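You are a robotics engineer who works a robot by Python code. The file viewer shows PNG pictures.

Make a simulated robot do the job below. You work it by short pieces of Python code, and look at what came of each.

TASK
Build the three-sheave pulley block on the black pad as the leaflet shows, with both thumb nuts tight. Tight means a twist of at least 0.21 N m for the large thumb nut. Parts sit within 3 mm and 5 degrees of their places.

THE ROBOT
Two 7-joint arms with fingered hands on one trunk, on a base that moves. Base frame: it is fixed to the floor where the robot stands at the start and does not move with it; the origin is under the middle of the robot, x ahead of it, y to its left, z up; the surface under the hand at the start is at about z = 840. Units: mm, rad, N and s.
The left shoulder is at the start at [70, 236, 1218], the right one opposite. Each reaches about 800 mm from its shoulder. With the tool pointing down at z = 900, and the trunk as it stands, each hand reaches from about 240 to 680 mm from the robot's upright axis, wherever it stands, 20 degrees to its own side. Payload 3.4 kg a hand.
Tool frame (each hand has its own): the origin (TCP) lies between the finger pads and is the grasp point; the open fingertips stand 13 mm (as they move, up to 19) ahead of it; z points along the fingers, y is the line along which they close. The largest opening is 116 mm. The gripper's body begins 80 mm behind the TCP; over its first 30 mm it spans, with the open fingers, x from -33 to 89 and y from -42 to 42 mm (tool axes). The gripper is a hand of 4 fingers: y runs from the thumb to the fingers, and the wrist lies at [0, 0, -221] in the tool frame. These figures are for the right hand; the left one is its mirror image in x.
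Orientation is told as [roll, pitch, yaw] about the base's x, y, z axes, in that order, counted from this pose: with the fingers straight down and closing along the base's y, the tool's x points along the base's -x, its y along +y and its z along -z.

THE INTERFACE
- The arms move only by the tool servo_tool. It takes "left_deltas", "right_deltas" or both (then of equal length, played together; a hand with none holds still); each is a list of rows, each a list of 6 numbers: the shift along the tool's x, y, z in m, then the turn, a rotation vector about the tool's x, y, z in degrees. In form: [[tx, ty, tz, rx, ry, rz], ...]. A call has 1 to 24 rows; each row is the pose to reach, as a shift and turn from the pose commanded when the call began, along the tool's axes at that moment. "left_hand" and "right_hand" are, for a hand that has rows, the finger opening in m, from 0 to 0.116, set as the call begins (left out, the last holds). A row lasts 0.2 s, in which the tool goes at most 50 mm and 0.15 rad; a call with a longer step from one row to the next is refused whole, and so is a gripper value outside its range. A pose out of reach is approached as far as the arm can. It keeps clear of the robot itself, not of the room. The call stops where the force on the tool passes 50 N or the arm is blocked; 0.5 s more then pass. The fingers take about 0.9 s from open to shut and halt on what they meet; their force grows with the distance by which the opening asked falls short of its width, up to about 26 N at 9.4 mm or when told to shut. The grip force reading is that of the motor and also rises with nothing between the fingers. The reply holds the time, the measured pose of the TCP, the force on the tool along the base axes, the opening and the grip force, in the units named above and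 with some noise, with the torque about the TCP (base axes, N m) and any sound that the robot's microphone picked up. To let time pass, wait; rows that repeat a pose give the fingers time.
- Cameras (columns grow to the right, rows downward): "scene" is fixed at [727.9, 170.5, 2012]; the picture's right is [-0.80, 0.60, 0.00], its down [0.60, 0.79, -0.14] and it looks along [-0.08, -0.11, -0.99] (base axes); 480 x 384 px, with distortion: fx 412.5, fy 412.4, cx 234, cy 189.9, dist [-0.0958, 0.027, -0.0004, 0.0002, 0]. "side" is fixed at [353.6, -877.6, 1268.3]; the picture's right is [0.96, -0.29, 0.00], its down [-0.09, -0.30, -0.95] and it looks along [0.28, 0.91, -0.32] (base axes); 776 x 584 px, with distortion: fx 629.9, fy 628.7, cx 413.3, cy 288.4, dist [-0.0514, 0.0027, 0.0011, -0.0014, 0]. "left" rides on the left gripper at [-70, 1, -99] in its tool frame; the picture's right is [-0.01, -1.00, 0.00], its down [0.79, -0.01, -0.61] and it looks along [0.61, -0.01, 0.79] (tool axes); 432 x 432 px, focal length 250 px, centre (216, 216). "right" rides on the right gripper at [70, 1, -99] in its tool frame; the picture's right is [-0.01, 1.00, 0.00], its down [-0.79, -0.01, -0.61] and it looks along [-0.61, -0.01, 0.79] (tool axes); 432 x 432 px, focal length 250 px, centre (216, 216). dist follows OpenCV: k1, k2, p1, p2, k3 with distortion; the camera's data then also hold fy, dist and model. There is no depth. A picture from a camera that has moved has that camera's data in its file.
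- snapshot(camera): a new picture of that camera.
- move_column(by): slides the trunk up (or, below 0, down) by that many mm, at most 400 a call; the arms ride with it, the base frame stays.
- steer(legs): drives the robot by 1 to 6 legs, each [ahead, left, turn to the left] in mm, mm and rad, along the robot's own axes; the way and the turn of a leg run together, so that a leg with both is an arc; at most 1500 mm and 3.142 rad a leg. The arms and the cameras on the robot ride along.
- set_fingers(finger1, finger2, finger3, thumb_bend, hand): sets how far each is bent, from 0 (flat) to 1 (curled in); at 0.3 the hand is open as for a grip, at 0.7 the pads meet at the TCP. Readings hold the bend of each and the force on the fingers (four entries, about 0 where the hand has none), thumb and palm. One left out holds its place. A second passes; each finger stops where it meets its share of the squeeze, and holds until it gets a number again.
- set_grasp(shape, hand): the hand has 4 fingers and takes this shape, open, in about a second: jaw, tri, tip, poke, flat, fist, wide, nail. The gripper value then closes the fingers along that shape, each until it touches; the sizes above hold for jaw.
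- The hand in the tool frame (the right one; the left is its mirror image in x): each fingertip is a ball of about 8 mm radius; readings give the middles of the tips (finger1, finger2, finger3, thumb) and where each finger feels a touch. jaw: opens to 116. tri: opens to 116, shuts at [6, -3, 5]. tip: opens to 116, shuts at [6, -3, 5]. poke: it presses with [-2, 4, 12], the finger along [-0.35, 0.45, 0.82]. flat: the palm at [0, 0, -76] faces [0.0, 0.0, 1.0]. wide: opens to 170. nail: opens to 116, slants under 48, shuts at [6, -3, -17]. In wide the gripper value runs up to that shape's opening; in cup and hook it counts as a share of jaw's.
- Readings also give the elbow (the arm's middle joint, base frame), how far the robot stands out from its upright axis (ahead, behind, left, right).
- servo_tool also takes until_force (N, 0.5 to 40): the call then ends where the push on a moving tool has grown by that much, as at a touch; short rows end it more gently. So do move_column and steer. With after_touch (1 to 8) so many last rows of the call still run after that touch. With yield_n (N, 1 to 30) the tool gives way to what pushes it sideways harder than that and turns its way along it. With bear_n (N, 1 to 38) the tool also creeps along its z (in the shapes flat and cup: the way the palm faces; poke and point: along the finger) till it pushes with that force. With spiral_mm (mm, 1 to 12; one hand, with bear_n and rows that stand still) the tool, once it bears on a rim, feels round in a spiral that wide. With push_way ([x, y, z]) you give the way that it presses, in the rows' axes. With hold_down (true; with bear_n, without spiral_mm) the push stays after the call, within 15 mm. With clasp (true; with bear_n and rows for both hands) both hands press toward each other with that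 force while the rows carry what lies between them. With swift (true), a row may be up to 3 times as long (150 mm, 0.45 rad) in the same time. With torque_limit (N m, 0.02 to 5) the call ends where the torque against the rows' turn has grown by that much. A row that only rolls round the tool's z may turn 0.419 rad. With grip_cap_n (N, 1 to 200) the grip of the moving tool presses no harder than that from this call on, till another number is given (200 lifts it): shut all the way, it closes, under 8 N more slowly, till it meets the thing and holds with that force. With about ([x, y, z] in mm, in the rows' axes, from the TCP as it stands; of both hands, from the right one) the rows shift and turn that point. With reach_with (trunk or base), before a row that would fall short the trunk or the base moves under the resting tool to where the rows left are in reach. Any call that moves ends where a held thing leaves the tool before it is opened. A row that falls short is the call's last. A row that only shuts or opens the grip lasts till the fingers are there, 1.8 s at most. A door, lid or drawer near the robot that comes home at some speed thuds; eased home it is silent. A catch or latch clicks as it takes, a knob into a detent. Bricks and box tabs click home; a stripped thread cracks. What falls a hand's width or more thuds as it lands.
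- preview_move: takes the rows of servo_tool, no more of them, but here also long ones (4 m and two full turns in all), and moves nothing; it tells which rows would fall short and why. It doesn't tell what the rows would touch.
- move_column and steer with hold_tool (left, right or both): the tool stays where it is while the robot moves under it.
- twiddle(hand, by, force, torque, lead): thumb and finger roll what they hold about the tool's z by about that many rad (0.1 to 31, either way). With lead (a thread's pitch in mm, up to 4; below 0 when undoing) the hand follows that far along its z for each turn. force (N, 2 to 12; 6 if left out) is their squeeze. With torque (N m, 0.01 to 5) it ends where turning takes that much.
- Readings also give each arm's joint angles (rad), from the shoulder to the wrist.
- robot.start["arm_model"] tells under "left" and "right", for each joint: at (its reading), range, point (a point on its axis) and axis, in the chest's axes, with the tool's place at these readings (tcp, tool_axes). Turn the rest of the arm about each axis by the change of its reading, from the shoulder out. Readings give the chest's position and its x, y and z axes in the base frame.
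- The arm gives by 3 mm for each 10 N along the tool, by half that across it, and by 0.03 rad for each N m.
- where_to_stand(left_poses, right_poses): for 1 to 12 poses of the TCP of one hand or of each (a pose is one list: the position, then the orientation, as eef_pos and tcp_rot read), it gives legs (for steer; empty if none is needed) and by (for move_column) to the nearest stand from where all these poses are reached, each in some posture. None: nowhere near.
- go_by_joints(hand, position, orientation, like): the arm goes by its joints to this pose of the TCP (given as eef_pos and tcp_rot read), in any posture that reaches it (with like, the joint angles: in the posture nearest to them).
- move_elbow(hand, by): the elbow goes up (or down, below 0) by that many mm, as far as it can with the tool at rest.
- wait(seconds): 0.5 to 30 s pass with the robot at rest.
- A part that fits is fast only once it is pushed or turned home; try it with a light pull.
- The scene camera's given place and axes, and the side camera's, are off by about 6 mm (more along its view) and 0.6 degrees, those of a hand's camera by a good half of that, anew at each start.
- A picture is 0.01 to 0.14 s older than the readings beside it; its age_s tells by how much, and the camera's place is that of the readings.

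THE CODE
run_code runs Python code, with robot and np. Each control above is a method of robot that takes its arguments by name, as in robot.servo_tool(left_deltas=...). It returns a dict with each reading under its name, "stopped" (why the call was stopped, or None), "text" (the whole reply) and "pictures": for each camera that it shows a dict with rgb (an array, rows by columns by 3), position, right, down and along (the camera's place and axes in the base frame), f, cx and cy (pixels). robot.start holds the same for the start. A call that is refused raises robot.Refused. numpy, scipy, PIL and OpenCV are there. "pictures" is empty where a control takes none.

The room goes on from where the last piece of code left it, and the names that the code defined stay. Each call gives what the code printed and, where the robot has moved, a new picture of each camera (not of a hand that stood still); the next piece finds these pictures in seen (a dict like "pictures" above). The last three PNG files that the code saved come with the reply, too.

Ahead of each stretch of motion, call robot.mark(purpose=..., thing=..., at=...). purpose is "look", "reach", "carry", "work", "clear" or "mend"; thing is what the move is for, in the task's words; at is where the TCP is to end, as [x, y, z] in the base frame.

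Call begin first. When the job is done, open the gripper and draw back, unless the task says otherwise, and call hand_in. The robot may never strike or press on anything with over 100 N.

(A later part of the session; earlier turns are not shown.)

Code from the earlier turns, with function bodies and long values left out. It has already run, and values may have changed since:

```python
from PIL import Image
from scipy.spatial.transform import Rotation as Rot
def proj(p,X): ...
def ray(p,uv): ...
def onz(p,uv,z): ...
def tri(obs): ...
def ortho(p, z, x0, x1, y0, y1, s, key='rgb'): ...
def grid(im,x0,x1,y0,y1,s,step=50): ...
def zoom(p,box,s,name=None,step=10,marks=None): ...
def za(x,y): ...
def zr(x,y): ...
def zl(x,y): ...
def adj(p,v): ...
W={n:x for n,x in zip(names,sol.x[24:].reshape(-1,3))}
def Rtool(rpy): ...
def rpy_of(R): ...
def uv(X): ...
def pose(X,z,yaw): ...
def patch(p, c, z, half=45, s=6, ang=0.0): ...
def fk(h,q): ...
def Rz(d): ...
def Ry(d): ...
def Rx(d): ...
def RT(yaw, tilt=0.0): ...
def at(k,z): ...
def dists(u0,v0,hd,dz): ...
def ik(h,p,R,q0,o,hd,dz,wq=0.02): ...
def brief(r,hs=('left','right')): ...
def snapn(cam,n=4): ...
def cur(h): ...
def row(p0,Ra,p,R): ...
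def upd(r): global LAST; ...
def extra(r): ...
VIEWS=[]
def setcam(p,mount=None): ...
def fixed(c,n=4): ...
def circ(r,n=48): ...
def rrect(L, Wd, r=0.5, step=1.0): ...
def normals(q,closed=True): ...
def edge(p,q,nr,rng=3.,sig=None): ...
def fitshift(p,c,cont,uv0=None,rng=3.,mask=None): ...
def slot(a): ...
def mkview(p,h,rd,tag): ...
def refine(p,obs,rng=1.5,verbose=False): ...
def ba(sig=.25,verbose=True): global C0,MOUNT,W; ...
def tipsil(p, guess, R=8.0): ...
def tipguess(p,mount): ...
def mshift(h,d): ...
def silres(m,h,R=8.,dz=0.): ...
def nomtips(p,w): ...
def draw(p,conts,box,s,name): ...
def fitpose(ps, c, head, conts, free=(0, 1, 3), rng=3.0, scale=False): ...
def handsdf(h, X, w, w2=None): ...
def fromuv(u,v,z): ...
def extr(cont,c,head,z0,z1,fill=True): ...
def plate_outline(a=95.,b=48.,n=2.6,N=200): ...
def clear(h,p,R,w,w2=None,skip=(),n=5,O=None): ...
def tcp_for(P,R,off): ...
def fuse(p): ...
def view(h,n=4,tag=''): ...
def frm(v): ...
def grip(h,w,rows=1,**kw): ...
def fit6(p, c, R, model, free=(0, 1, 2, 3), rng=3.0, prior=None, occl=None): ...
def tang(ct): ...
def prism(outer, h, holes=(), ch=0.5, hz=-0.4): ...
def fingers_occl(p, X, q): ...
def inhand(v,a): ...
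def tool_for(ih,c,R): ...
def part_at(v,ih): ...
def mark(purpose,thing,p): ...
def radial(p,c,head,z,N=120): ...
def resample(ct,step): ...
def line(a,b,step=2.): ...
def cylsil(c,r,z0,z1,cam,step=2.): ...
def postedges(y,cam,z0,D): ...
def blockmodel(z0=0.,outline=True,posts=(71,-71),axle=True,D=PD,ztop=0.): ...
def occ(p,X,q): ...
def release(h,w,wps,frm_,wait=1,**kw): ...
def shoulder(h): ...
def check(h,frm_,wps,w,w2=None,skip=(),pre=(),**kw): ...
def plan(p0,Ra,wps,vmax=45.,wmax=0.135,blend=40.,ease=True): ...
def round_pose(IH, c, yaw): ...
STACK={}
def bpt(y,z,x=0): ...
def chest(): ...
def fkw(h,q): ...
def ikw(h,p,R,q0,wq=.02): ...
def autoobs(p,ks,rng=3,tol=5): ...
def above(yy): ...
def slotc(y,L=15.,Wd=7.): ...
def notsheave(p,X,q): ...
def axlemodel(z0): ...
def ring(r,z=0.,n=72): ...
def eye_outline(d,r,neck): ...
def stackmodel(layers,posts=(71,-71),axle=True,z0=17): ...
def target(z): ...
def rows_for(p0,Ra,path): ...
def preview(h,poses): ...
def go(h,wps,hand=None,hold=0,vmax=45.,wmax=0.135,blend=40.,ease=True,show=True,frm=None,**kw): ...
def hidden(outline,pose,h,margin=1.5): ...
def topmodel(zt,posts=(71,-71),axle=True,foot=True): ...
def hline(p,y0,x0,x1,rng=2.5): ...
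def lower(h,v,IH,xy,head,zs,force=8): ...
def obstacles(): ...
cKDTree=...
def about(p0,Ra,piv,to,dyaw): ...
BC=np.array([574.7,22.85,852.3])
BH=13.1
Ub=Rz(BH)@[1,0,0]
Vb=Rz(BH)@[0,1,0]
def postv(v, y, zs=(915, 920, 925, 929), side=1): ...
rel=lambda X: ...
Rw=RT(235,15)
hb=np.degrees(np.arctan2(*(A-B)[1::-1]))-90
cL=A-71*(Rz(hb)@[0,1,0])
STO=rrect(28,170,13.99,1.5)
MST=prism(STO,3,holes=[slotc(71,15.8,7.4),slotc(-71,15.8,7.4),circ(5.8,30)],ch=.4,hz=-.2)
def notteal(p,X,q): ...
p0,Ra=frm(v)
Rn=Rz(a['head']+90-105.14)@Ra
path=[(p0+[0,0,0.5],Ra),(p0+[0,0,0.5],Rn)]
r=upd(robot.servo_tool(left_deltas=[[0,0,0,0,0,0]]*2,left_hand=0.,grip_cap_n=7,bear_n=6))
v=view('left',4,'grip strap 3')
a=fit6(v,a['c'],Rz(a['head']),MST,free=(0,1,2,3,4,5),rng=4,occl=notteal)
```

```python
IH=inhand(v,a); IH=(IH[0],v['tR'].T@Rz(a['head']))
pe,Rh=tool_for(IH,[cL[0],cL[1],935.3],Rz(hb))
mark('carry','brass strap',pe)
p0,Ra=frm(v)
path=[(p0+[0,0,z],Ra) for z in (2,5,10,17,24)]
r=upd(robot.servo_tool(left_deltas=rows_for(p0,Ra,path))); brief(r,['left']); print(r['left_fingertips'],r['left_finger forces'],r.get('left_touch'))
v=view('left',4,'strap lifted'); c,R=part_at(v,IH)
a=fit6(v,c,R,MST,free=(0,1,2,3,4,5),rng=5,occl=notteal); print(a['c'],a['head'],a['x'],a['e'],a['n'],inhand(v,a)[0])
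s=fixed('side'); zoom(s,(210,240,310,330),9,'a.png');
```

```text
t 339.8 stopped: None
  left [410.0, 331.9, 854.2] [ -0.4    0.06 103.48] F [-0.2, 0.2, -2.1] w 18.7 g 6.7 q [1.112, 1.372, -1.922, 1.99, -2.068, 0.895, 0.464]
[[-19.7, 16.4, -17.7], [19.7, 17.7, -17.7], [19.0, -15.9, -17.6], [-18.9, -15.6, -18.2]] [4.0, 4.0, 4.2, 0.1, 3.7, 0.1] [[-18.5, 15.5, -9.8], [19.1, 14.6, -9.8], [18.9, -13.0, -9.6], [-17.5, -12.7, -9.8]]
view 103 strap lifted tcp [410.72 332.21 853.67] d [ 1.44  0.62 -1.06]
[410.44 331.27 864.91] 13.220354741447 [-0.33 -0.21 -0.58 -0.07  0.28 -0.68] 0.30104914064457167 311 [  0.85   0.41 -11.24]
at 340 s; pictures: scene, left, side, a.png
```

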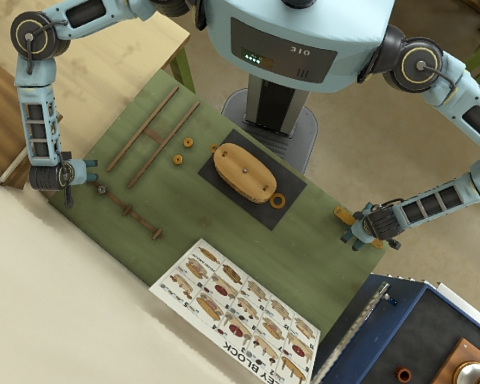

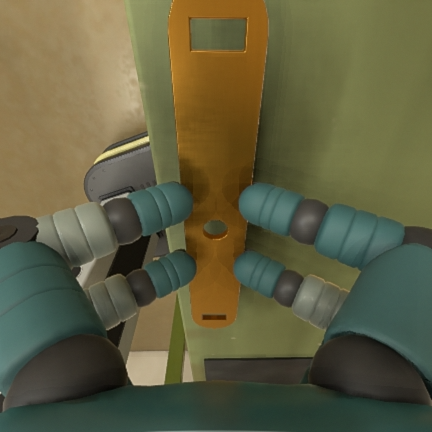

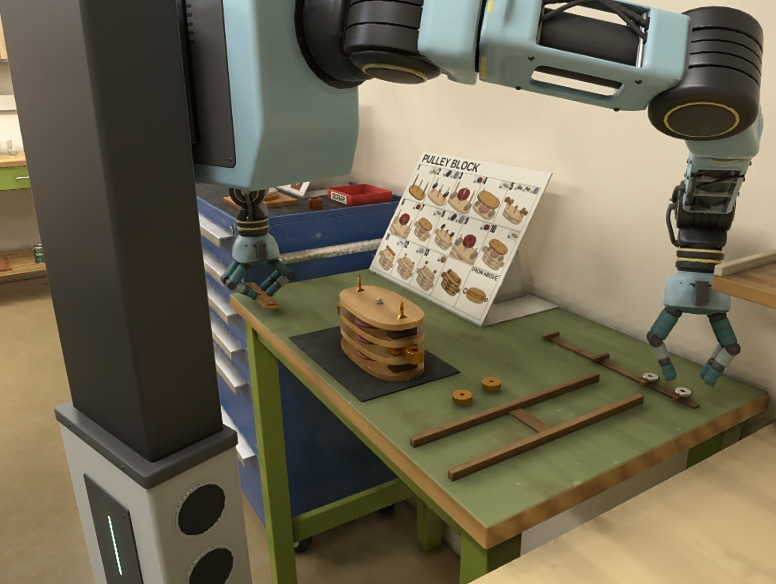

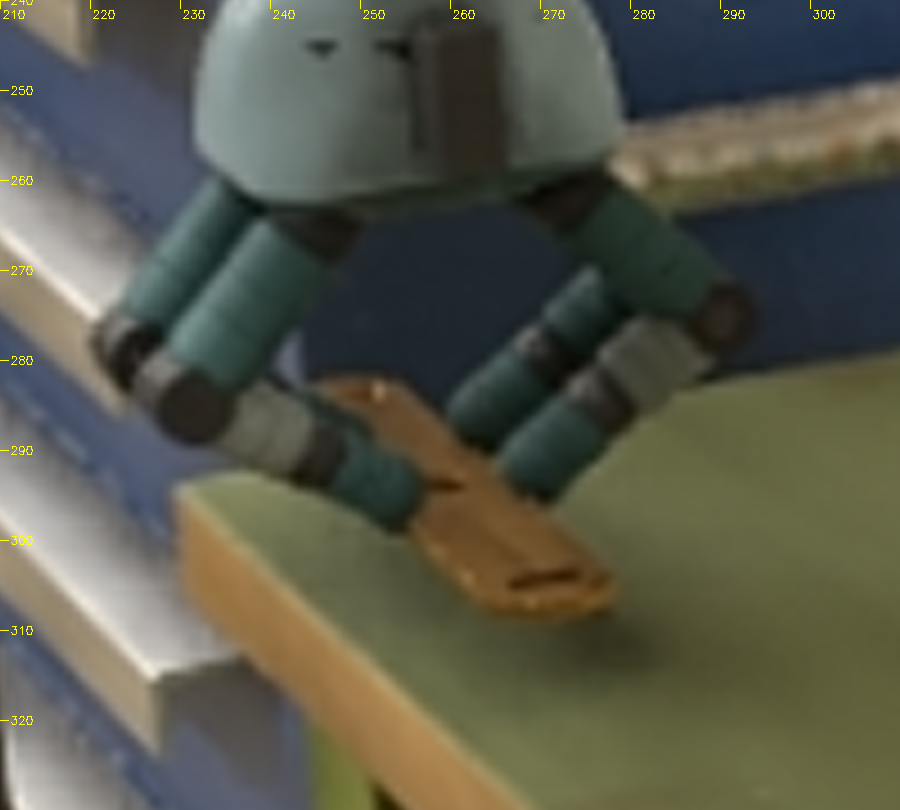

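```python
IH=inhand(v,a); p0,Ra=frm(v)
ph,Rh=tool_for(IH,[cL[0],cL[1],957.5+7+3],Rz(hb)); pe,_=tool_for(IH,[cL[0],cL[1],935.3],Rz(hb)); print(ph,np.degrees(rpy_of(Rh)))
wps=[(fromuv(530,205,875),Ra),(fromuv(562,135,966),Rh),(fromuv(563,-105,967),Rh),(ph,Rh)]
O=obstacles(); path=plan(p0,Ra,wps,vmax=36,blend=45)
for p,R in path: 
    c=p+R@IH[0]; X=c+np.vstack([STO+[0,0,-3],STO*[0,1,1]+[0,0,-3]])@(R@IH[1]).T
    t=cKDTree(X); print(np.round(uv(c),0), min((round(float(t.query(Y)[0].min())),k) for k,Y in O.items()),end=' | ')
print(preview('left',path).split('\n')[0])
r=go('left',wps,frm=(p0,Ra),hold=3,vmax=36,blend=45); print(r['left_finger forces'],r.get('left_touch'))
v=view('left',4,'strap hover'); c,R=part_at(v,IH)
a=fit6(v,c,R,MST,free=(0,1,2,3,4,5),rng=3,prior=[2,2,1,3,2,2],occl=notteal); print(a['c'],a['head'],a['x'],a['e'],a['n'],inhand(v,a)[0])
zoom(v,(175,0,265,70),10,'a.png',step=5);
zoom(v,(180,290,250,350),10,'b.png',step=5);
```

```text
[576.04  23.78 956.25] [  0.31   0.31 103.  ]
[495. 212. 871.] (48, 'cabinet') | [518. 206. 882.] (54, 'cabinet') | [535. 191. 903.] (69, 'cabinet') | [545. 171. 929.] (81, 'E') | [553. 151. 954.] (76, 'E') | [559. 126. 970.] (76, 'E') | [562.  97. 977.] (59, 'p3') | [562.  63. 978.] (34, 'tipL') | [562.  29. 978.] (17, 'tipL') | [562.  -4. 978.] (17, 'tipL') | [562. -38. 978.] (17, 'tipL') | [562. -72. 978.] (17, 'tipL') | [563. -97. 978.] (17, 'tipL') | [ 563. -113.  974.] (13, 'tipL') | [ 563. -122.  969.] (8, 'tipL') | [ 563. -125.  968.] (7, 'tipL') | every row is in reach
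t 344.4 stopped: None
  left [573.6, 23.1, 957.5] [  0.34   0.4  102.62] F [-0.4, -0.3, -2.4] w 18.5 g 6.9 q [1.201, 0.354, -1.745, 2.068, -2.019, 1.475, 1.401]
  err [-2.44 -0.68  1.25] [-0.09  0.02 -0.38]
[3.6, 3.5, 3.7, 0.0, 3.3, 0.0] [[-17.9, 14.4, -9.9], [18.5, 14.3, -9.8], [19.0, -13.9, -11.2], [-18.0, -13.7, -10.0]]
view 104 strap hover tcp [574.35  23.56 957.15] d [ 1.49  0.91 -0.71]
[574.36  22.6  967.64] 12.278123574504587 [ 0.18 -0.13 -0.76 -0.06 -0.3   0.57] 0.24633406832416477 321 [  1.01   0.26 -10.48]
at 344 s; pictures: scene, left, side, a.png, b.png
```

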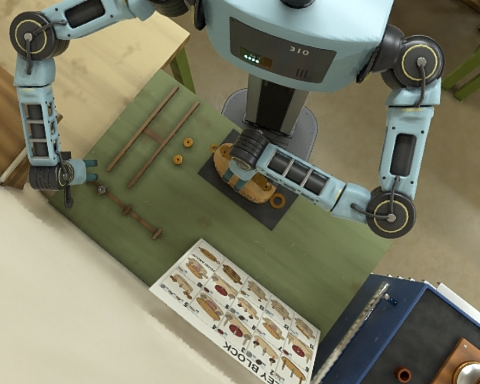

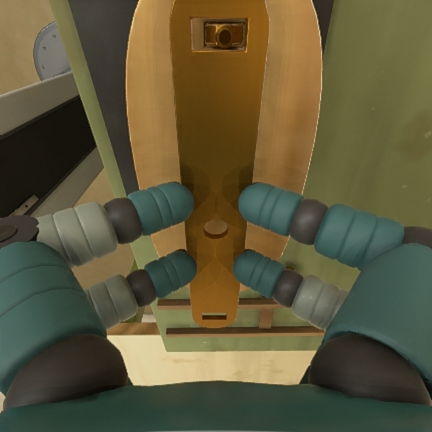

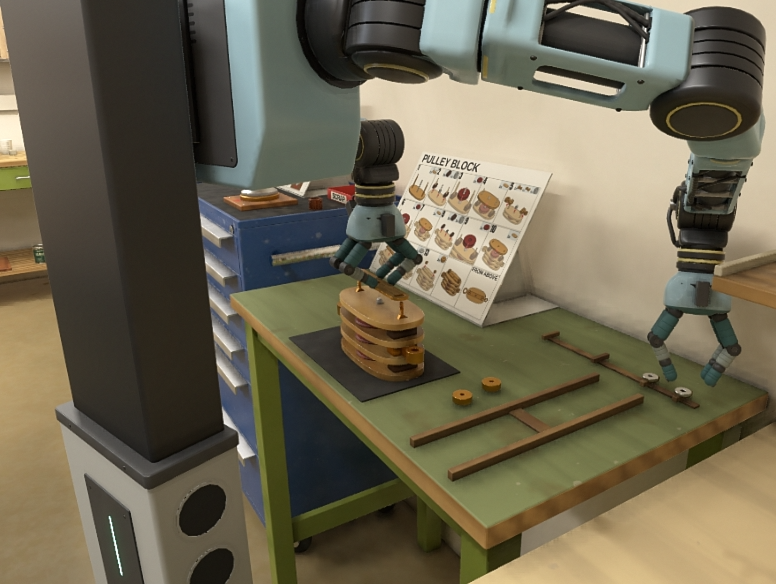

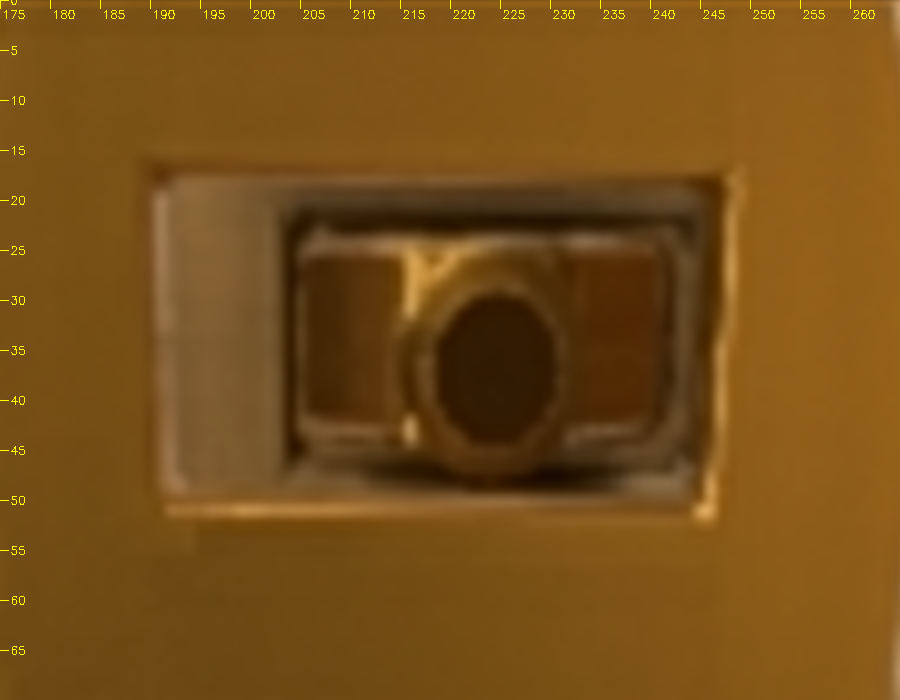

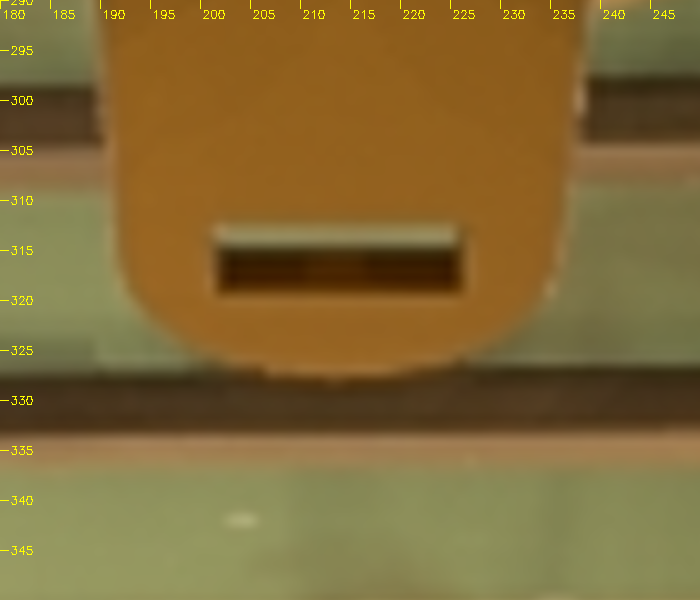

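```python
zt=a['c'][2]
st=onz(v,[224.5,37],957.3); sl=(onz(v,[218.8,17.4],zt)+onz(v,[218.8,51.2],zt))/2
B=onz(v,[213.8,315.8],zt); hp=np.degrees(np.arctan2(*(sl-B)[1::-1]))-90
print(rel(st),rel(sl),hp,np.linalg.norm(sl-B), np.linalg.norm(onz(v,[218.8,17.4],zt)-onz(v,[218.8,51.2],zt)), np.linalg.norm(onz(v,[190.5,34],zt)-onz(v,[247.5,34],zt)))
b=fit6(v,np.r_[cL[:2],852.3],Rz(hb),topmodel(79.9,posts=(),axle=False),free=(0,1,2,3),rng=3,prior=[2,2,2,1,2,2],occl=notteal); print('plate',b['c'],b['head'],b['e'],b['n'])
vv=VIEWS[93]; zoom(vv,(190,290,240,350),10,'b.png',step=5); zoom(vv,(185,35,245,90),10,'a.png',step=5);
```

```text
[ 2.5  -0.91] [ 0.66 -0.02] 12.260332940735779 142.48690355609742 7.570821713264315 15.735969513999846
plate [577.19  22.76 854.75] 12.49108218639691 0.10907319363231305 93
at 344 s; pictures: b.png, a.png
```

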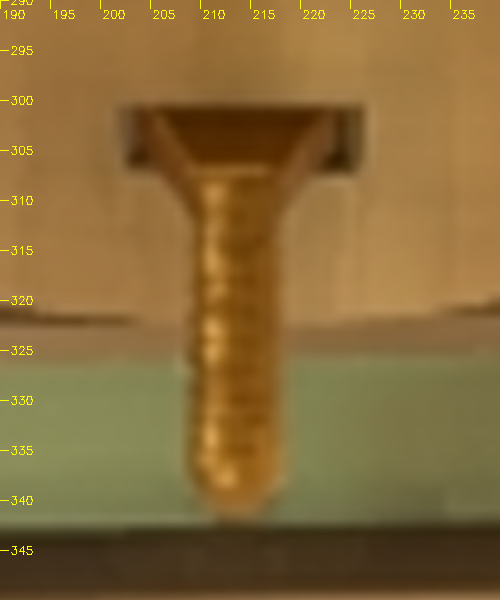

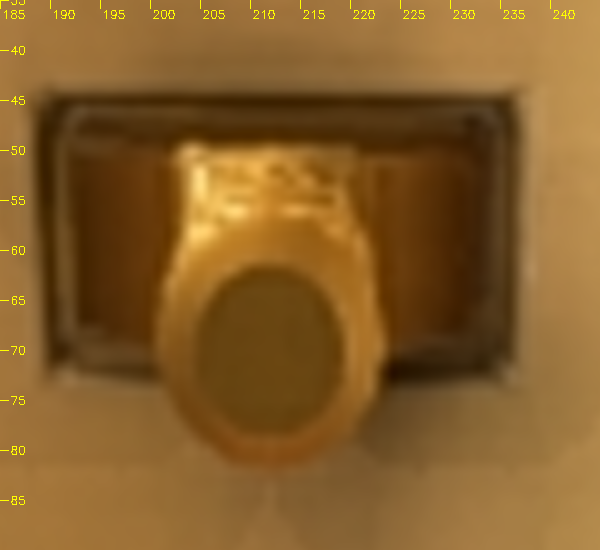

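```python
p0,Ra=frm(v); to=sl+1.6*Ub-0.85*Vb
path=[about(p0,Ra,sl,[to[0],to[1],z],0.3) for z in (965.5,963,961,958,952,946,941,938,935.8,934)]
r=upd(robot.servo_tool(left_deltas=rows_for(p0,Ra,path),until_force=4)); brief(r,['left']); extra(r); print(r['left_finger forces'])
IH=inhand(v,a)
v=view('left',4,'strap down'); c,R=part_at(v,IH); print(c)
a=fit6(v,c,R,MST,free=(0,1,2,3,4,5),rng=3,prior=[2,2,1,3,2,2],occl=notteal); print(a['c'],a['head'],a['x'],a['e'],a['n'],inhand(v,a)[0])
s=fixed('side'); zoom(s,(320,250,440,350),8,'c.png');
```

```text
t 347.0 stopped: stopped in row 10 (left hand): the force on the tool changed by as much as was asked; the commanded pose now lies on the row's line, as far along as the tool got
  left [576.9, 23.0, 925.6] [  0.29   0.34 103.13] F [-0.5, -0.3, -0.9] w 18.7 g 6.9 q [1.176, 0.333, -1.803, 2.0, -2.063, 1.412, 1.396]
  > left joints allow a turn about the tool's z of: [4.538, -2.269]
  > stopped in row 10 (left hand): the force on the tool changed by as much as was asked; the commanded pose now lies on the row's line, as far along as the tool got
[4.4, 4.5, 4.5, 0.0, 4.2, 0.1]
view 105 strap down tcp [577.65  23.28 926.02] d [1.51 0.57 0.85]
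[577.68  22.31 936.51]
[577.48  22.15 936.65] 12.82940447927464 [-0.19 -0.16  0.14  0.02  0.17 -0.91] 0.36246152160330386 318 [  1.12   0.48 -10.62]
at 347 s; pictures: scene, left, side, c.png
```

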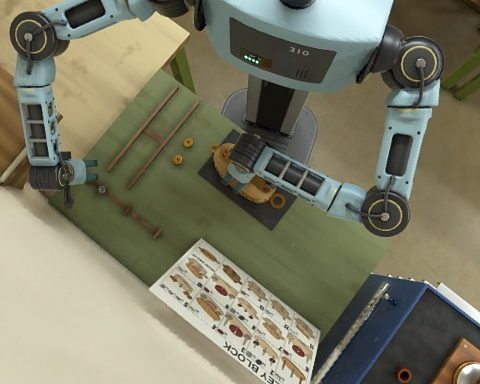

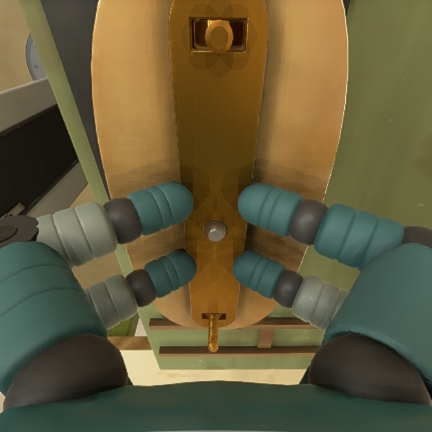

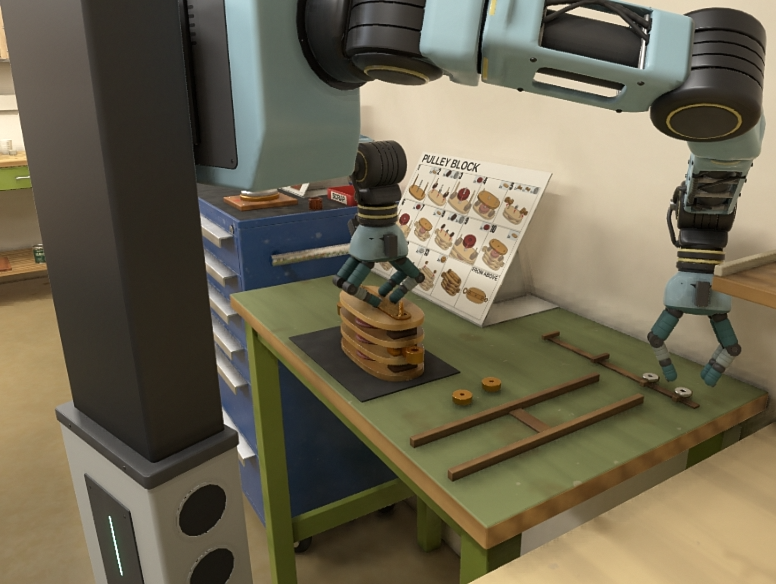

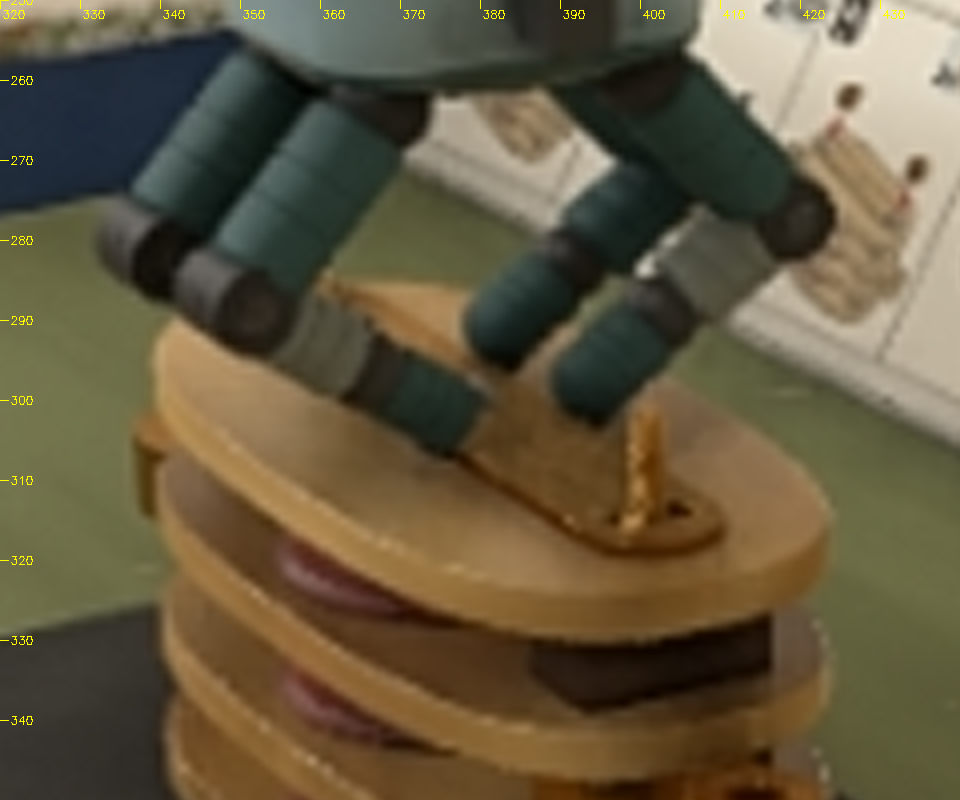

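```python
STACK['strap']=lambda:extr(STO,BC+1.5*Ub,BH,933,936.3)
p0,Ra=frm(v)
wl=[(p0+[0,0,52],Ra),(fromuv(560,155,975),Ra)]
mark('clear','brass strap',wl[-1][0])
path=[(p0+[0,0,0.5],Ra),(p0+[0,0,2.5],Ra)]+plan(p0+[0,0,2.5],Ra,wl,vmax=42,blend=20)
print(preview('left',path).split('\n')[0])
r=upd(robot.servo_tool(left_deltas=rows_for(p0,Ra,path),left_hand=.034)); brief(r,['left'])
vr=view('right',6,'pre w2')
zoom(vr,(165,75,260,160),10,'a.png',step=5);
zoom(vr,(30,0,150,100),8,'b.png',step=5);
```

```text
every row is in reach
t 351.6 stopped: None
  left [498.9, 294.3, 975.0] [  0.23   0.46 103.02] F [0.7, -0.1, 0.0] w 32.7 g 0.0 q [1.297, 1.257, -1.689, 2.152, -1.85, 1.306, 0.583]
view 106 pre w2 tcp [ 930.27 -260.23  894.31] d [-0.05 -0.07 -0.17]
at 352 s; pictures: scene, left, side, a.png, b.png
```

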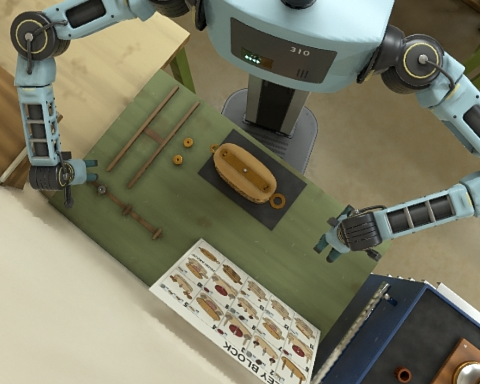

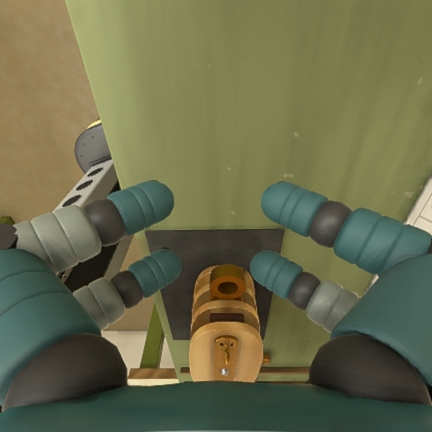

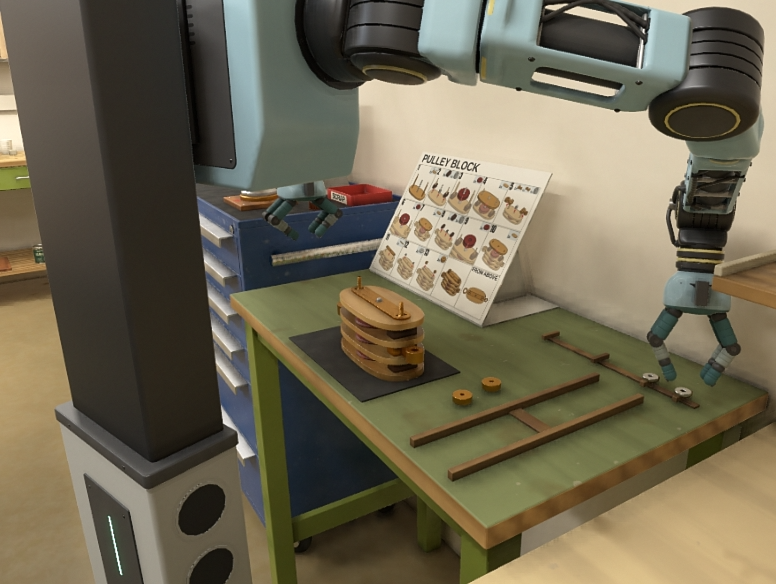

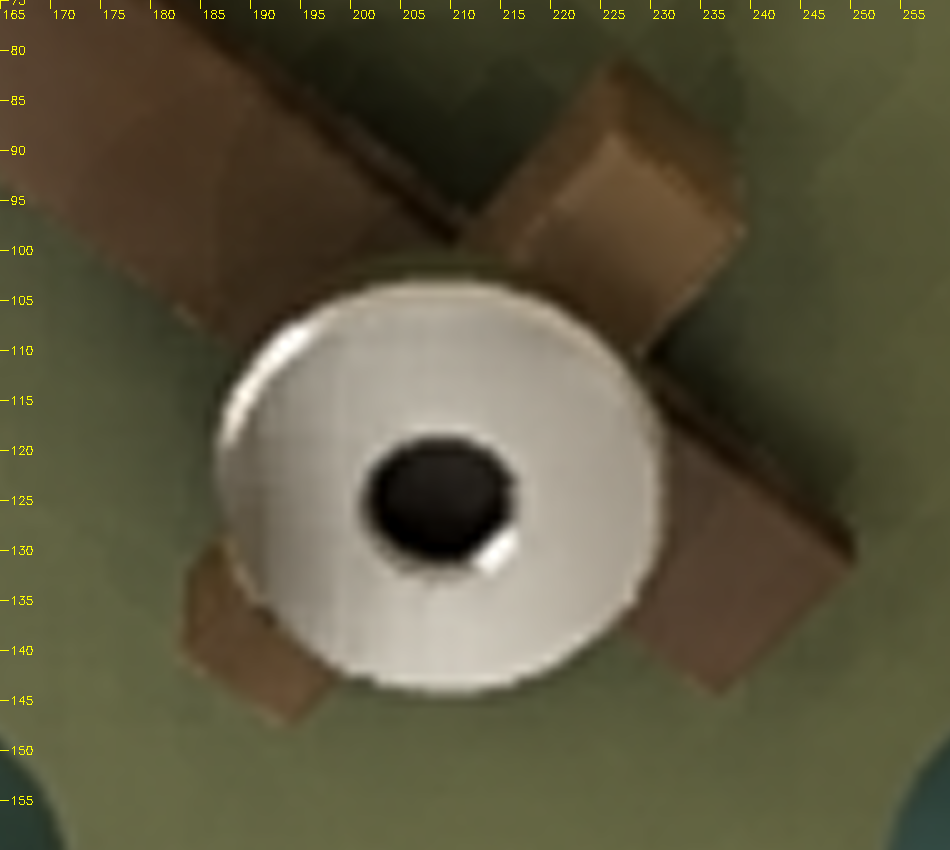

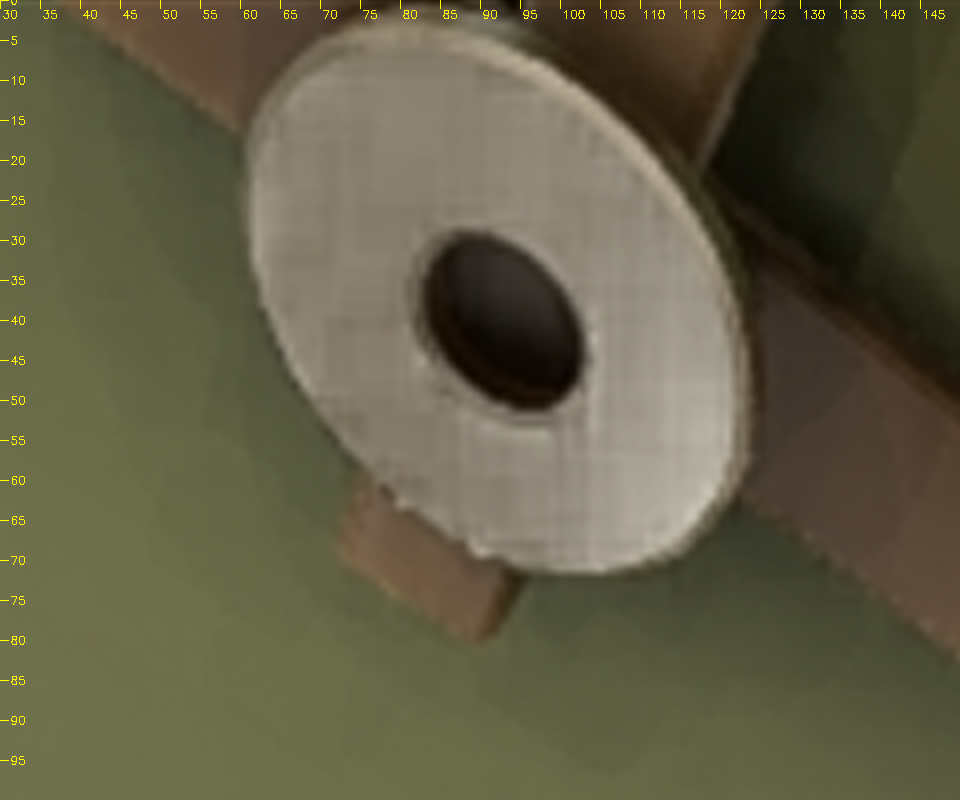

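```python
def wmodel(r,h,rh): return prism(circ(r,60),h,holes=[circ(rh,30)],ch=.5,hz=-.3)
MW=wmodel(11.5,4,3.6)
for k in ('w2','w1'):
    a=fit6(vr,W[k],np.eye(3),MW,free=(0,1),rng=6); a3=fit6(vr,a['c'],np.eye(3),MW,free=(0,1,2),rng=2); print(k,a['c'],a['e'],a3['c'],a3['e'],uv(a['c']))
    if k=='w2': aw=a
print('cross bar',[np.round(uv(onz(vr,q,850.5)),1) for q in ([226,88.5],[239.5,98],[183,139.5],[194,148])])
for z in (841,843,845): print('long bar',z,[np.round(uv(onz(vr,q,z)),1) for q in ([250.3,131],[237,144.7],[210,99.5],[186,108.5])])
print('bar foot',uv(onz(vr,[227,80.5],840)),' washer side',[np.round(np.linalg.norm(onz(vr,[209,99.8],z)[:2]-aw['c'][:2]),2) for z in (849.5,850.5,851.5,852.5)])
zoom(vr,(165,75,260,160),10,'a.png',step=5,marks=aw['pts'][0]);
s=fixed('side'); zoom(s,(635,360,710,415),13,'c.png');
```

```text
w2 [ 938.05 -246.68  854.64] 0.22364692723412455 [ 937.22 -247.84  852.39] 0.1808785706154325 [ 843.75 -478.41  854.64]
w1 [ 923.66 -192.82  854.63] 0.3502043645889863 [ 922.18 -192.84  851.8 ] 0.22940598740800597 [ 843.62 -422.67  854.63]
cross bar [array([ 861. , -474.4,  850.5]), array([ 861.8, -482.1,  850.5]), array([ 826.3, -474.6,  850.5]), array([ 825.6, -482.4,  850.5])]
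long bar 841 [array([ 849.1, -503.9,  841. ]), array([ 837.6, -504.5,  841. ]), array([ 848.7, -475.1,  841. ]), array([ 837. , -468.5,  841. ])]
long bar 843 [array([ 849.9, -502.8,  843. ]), array([ 838.6, -503.4,  843. ]), array([ 849.5, -474.4,  843. ]), array([ 838., -468.,  843.])]
long bar 845 [array([ 850.7, -501.7,  845. ]), array([ 839.6, -502.3,  845. ]), array([ 850.3, -473.8,  845. ]), array([ 839. , -467.4,  845. ])]
bar foot [ 860.69 -475.84  840.  ]  washer side [np.float64(10.15), np.float64(10.67), np.float64(11.19), np.float64(11.7)]
at 352 s; pictures: a.png, c.png
```

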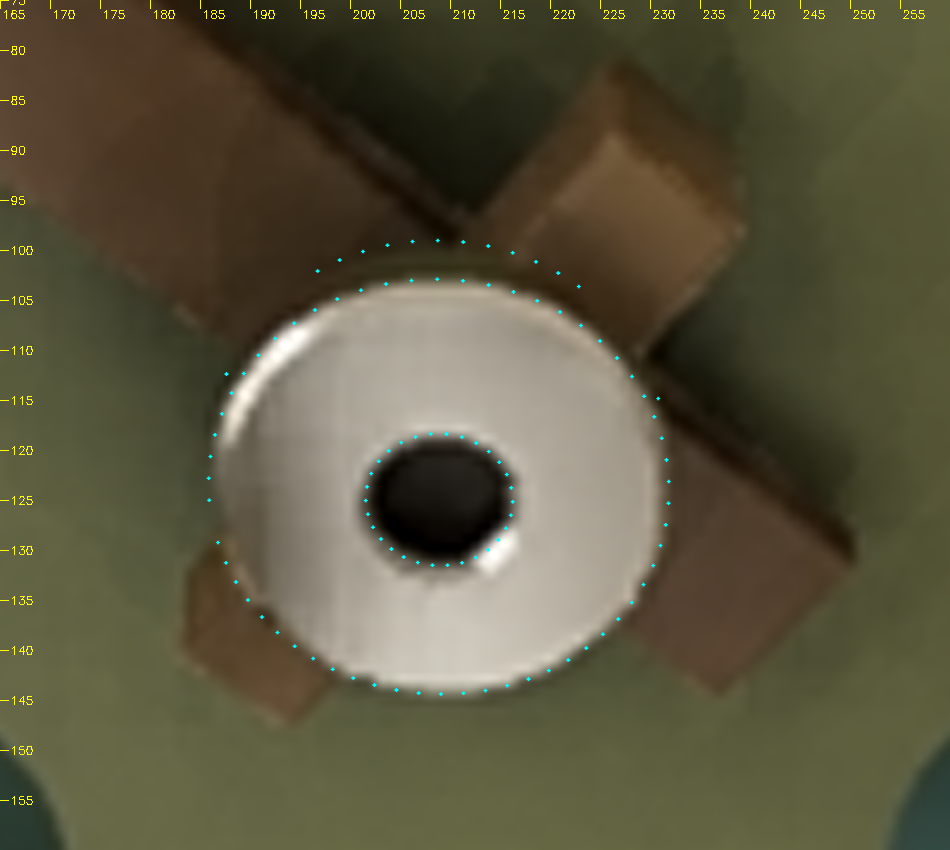

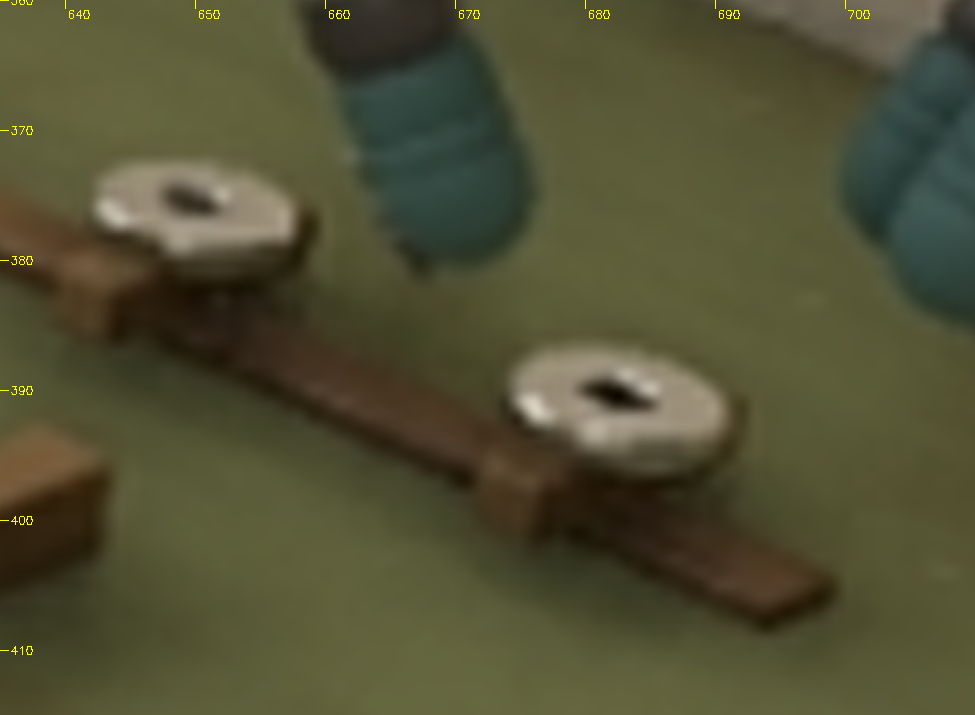

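```python
def tri2(obs):
    A=np.zeros((3,3)); b=np.zeros(3)
    for p,q in obs:
        o=p['position']; d=onz(p,q,0.)-o; d/=np.linalg.norm(d); M=(np.eye(3)-np.outer(d,d))/np.linalg.norm(o-[930,-220,850])**2; A+=M; b+=M@o
    X=np.linalg.solve(A,b); return X,[np.round(proj(p,X[None])[0]-q,2) for p,q in obs]
print(tri2([(vr,[209,125]),(s,[682.3,390.3])]))
print(tri2([(vr,[92.6,40.2]),(s,[649.5,375.3])]))
zoom(VIEWS[55],(0,0,90,180),5,'a.png');
for z in (846,847,848,849): print(z,uv(onz(vr,[226,88.5],z)),uv(onz(vr,[239.5,98],z)))
print(uv(onz(vr,[227,80.5],840)),uv(onz(vr,[239.2,91],840)))
for vv in VIEWS:
    if vv['cam']=='right':
        q=proj(vv,np.array([[923,-193,853.]]))[0]
        if 0<q[0]<432 and 0<q[1]<400 and (np.array([923,-193,853.])-vv['position'])@vv['along']>0: print(vv['id'],vv['tag'],np.round(q),round(np.linalg.norm(vv['position']-[923,-193,853])))
```

```text
(array([ 938.42, -246.3 ,  855.11]), [array([0.02, 0.  ]), array([-0.37, -0.05])])
(array([ 924.15, -192.68,  855.41]), [array([0.03, 0.  ]), array([-0.33, -0.17])])
846 [ 859.54 -475.94  846.  ] [ 860.34 -483.96  846.  ]
847 [ 859.87 -475.6   847.  ] [ 860.66 -483.55  847.  ]
848 [ 860.2  -475.25  848.  ] [ 860.98 -483.14  848.  ]
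849 [ 860.53 -474.91  849.  ] [ 861.31 -482.73  849.  ]
[ 860.69 -475.84  840.  ] [ 860.83 -483.84  840.  ]
0 hover spC [244.  86.] 180
1 start [220. 266.] 605
3 stand [108.  19.] 536
45 pre E [ 91. 244.] 177
46 grip E [ 58. 279.] 162
55 pre pR [ 48. 152.] 185
64 pre pR [ 48. 152.] 186
106 pre w2 [93. 41.] 126
at 352 s; pictures: a.png
```

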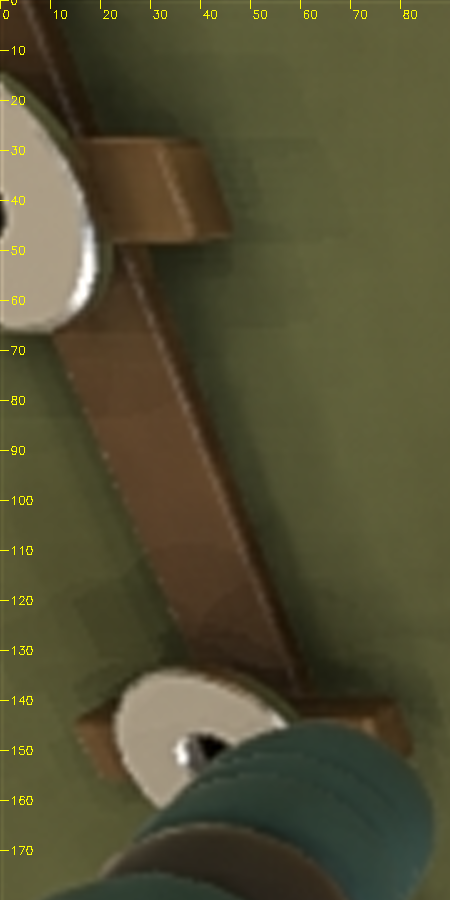

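```python
ims=[zoom(VIEWS[0],(205,45,285,125),6,None,step=10),zoom(VIEWS[45],(55,205,135,285),6,None,step=10)]
Image.fromarray(np.hstack(ims)).save('a.png')
P=np.array([fromuv(843.5+du,-479.3+dv,z) for du in (-17.7,17.7) for dv in (-4,4) for z in (840,848)]+[fromuv(843.4,-479.3,852)])
zoom(s,(660,375,705,410),20,'c.png',step=5,marks=proj(s,P));
```

```text
at 352 s; pictures: a.png, c.png
```

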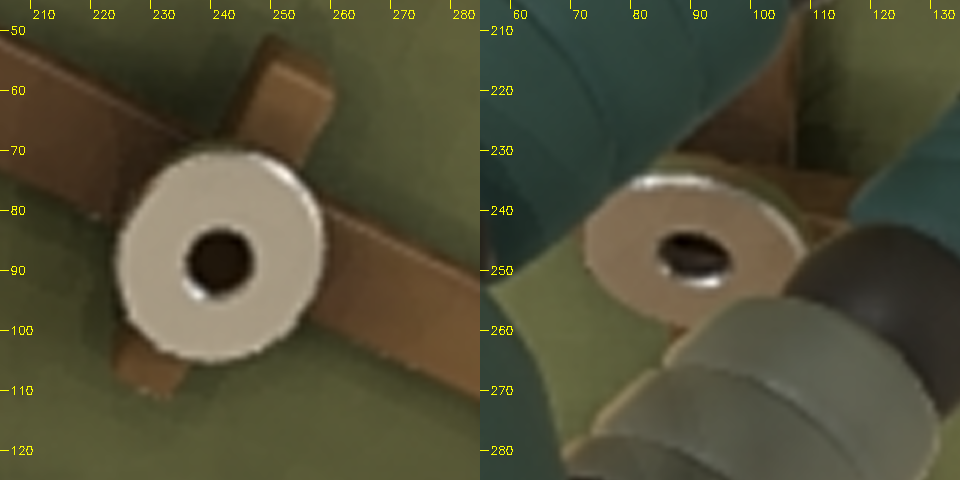

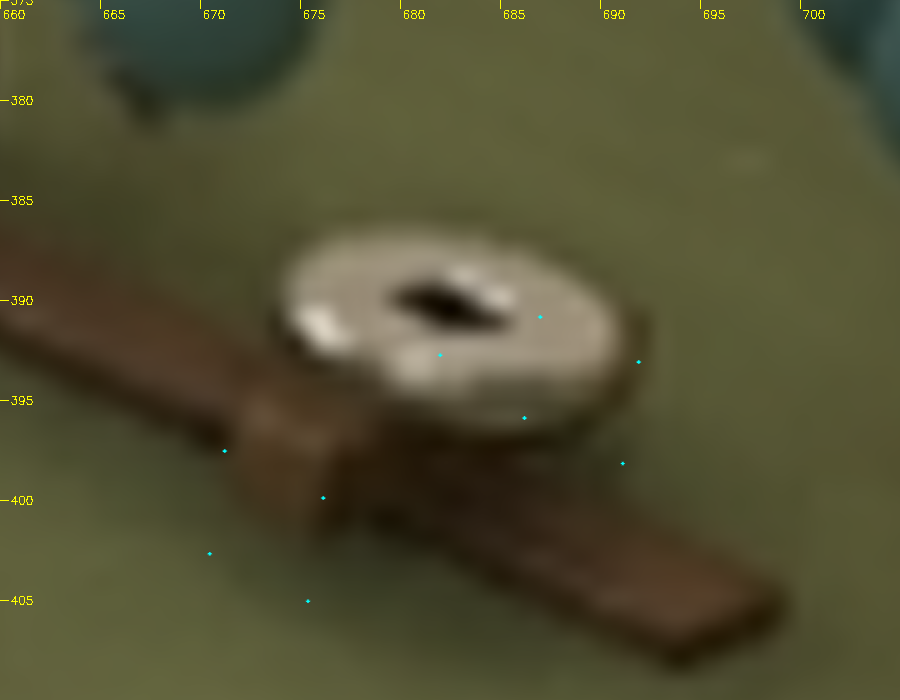

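```python
print(tri2([(vr,[92.6,40.2]),(VIEWS[0],[241.6,88.7]),(VIEWS[45],[90.3,247.7])]))
print(tri2([(vr,[92.6,40.2]),(VIEWS[45],[90.3,247.7])]))
print(tri2([(vr,[92.6,40.2]),(VIEWS[55],[42,150.5])]))
for r_ in (11.,11.25,11.5):
  MW=wmodel(r_,3.5,3.6)
  for vv,k in ((vr,'w2'),(vr,'w1'),(VIEWS[0],'w1')):
    a=fit6(vv,W[k]+[0,0,-1],np.eye(3),MW,free=(0,1),rng=6); a3=fit6(vv,a['c'],np.eye(3),MW,free=(0,1,2),rng=2); print(r_,k,a3['c'],round(a3['e'],2),end=' | ')
  print()
```

```text
(array([ 924.08, -193.14,  855.37]), [array([1.04, 1.27]), array([1.53, 0.08]), array([1.6 , 0.05])])
(array([ 923.84, -192.8 ,  855.45]), [array([-0.22,  0.91]), array([ 1.33, -0.35])])
(array([ 924.42, -193.15,  855.31]), [array([1.67, 0.63]), array([0.96, 1.85])])
11.0 w2 [ 939.04 -245.43  857.16] 0.23 | 11.0 w1 [ 922.5  -192.94  853.17] 0.29 | 11.0 w1 [ 925.41 -192.95  853.62] 0.32 | 
11.25 w2 [ 938.17 -246.57  854.87] 0.19 | 11.25 w1 [ 923.47 -192.79  854.27] 0.2 | 11.25 w1 [ 926.32 -191.75  850.47] 0.28 | 
11.5 w2 [ 937.32 -247.71  852.62] 0.16 | 11.5 w1 [ 922.38 -192.84  852.12] 0.18 | 11.5 w1 [ 927.31 -190.44  847.1 ] 0.24 |
at 352 s; pictures: none, as the robot has not moved
```

```python
MW=wmodel(11.2,4,3.6)
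a=fit6(vr,np.array([938.3,-246.4,855.2]),np.eye(3),MW,free=(0,1),rng=3); print(a['c'],a['e'])
Gw2=a['c']-Rw@[16.9,0,2.2]; print(Gw2,vr['tp'])
mark('reach','washer',Gw2)
r=go('right',[(Gw2,Rw)],frm=frm(vr),vmax=11,hold=2)
v=view('right',4,'at w2')
a=fit6(v,a['c'],np.eye(3),MW,free=(0,1),rng=5,occl=fingers_occl); print(a['c'],a['e'],a['n'],inhand(v,a)[0])
a3=fit6(v,a['c'],np.eye(3),MW,free=(0,1,2),rng=2,occl=fingers_occl); print(a3['c'],a3['e'],a3['n'],inhand(v,a3)[0])
zoom(v,(140,115,285,215),6.5,'a.png',marks=a3['pts'][0]);
s=fixed('side'); zoom(s,(645,355,720,415),13,'c.png');
```

```text
[ 938.28 -246.43  855.2 ] 0.20536730034013503
[ 929.25 -259.33  861.7 ] [ 930.27 -260.23  894.31]
t 352.9 stopped: None
  right [930.4, -259.0, 859.1] [   0.23  -15.07 -125.02] F [-0.1, 0.7, 0.2] w 33.3 g 0.1 q [1.243, 0.977, -1.899, 1.225, -1.58, 1.203, -1.66]
  err [ 1.15  0.33 -2.6 ] [-0.18 -0.14  0.04]
view 107 at w2 tcp [ 929.75 -259.61  859.89] d [-1.29 -1.22  1.58]
[ 938.61 -245.66  855.2 ] 0.32508689017058223 111 [17.16 -0.75  0.24]
[ 937.91 -246.57  853.96] 0.26971353588417546 111 [16.37 -0.81  1.74]
at 353 s; pictures: scene, right, side, a.png, c.png
```

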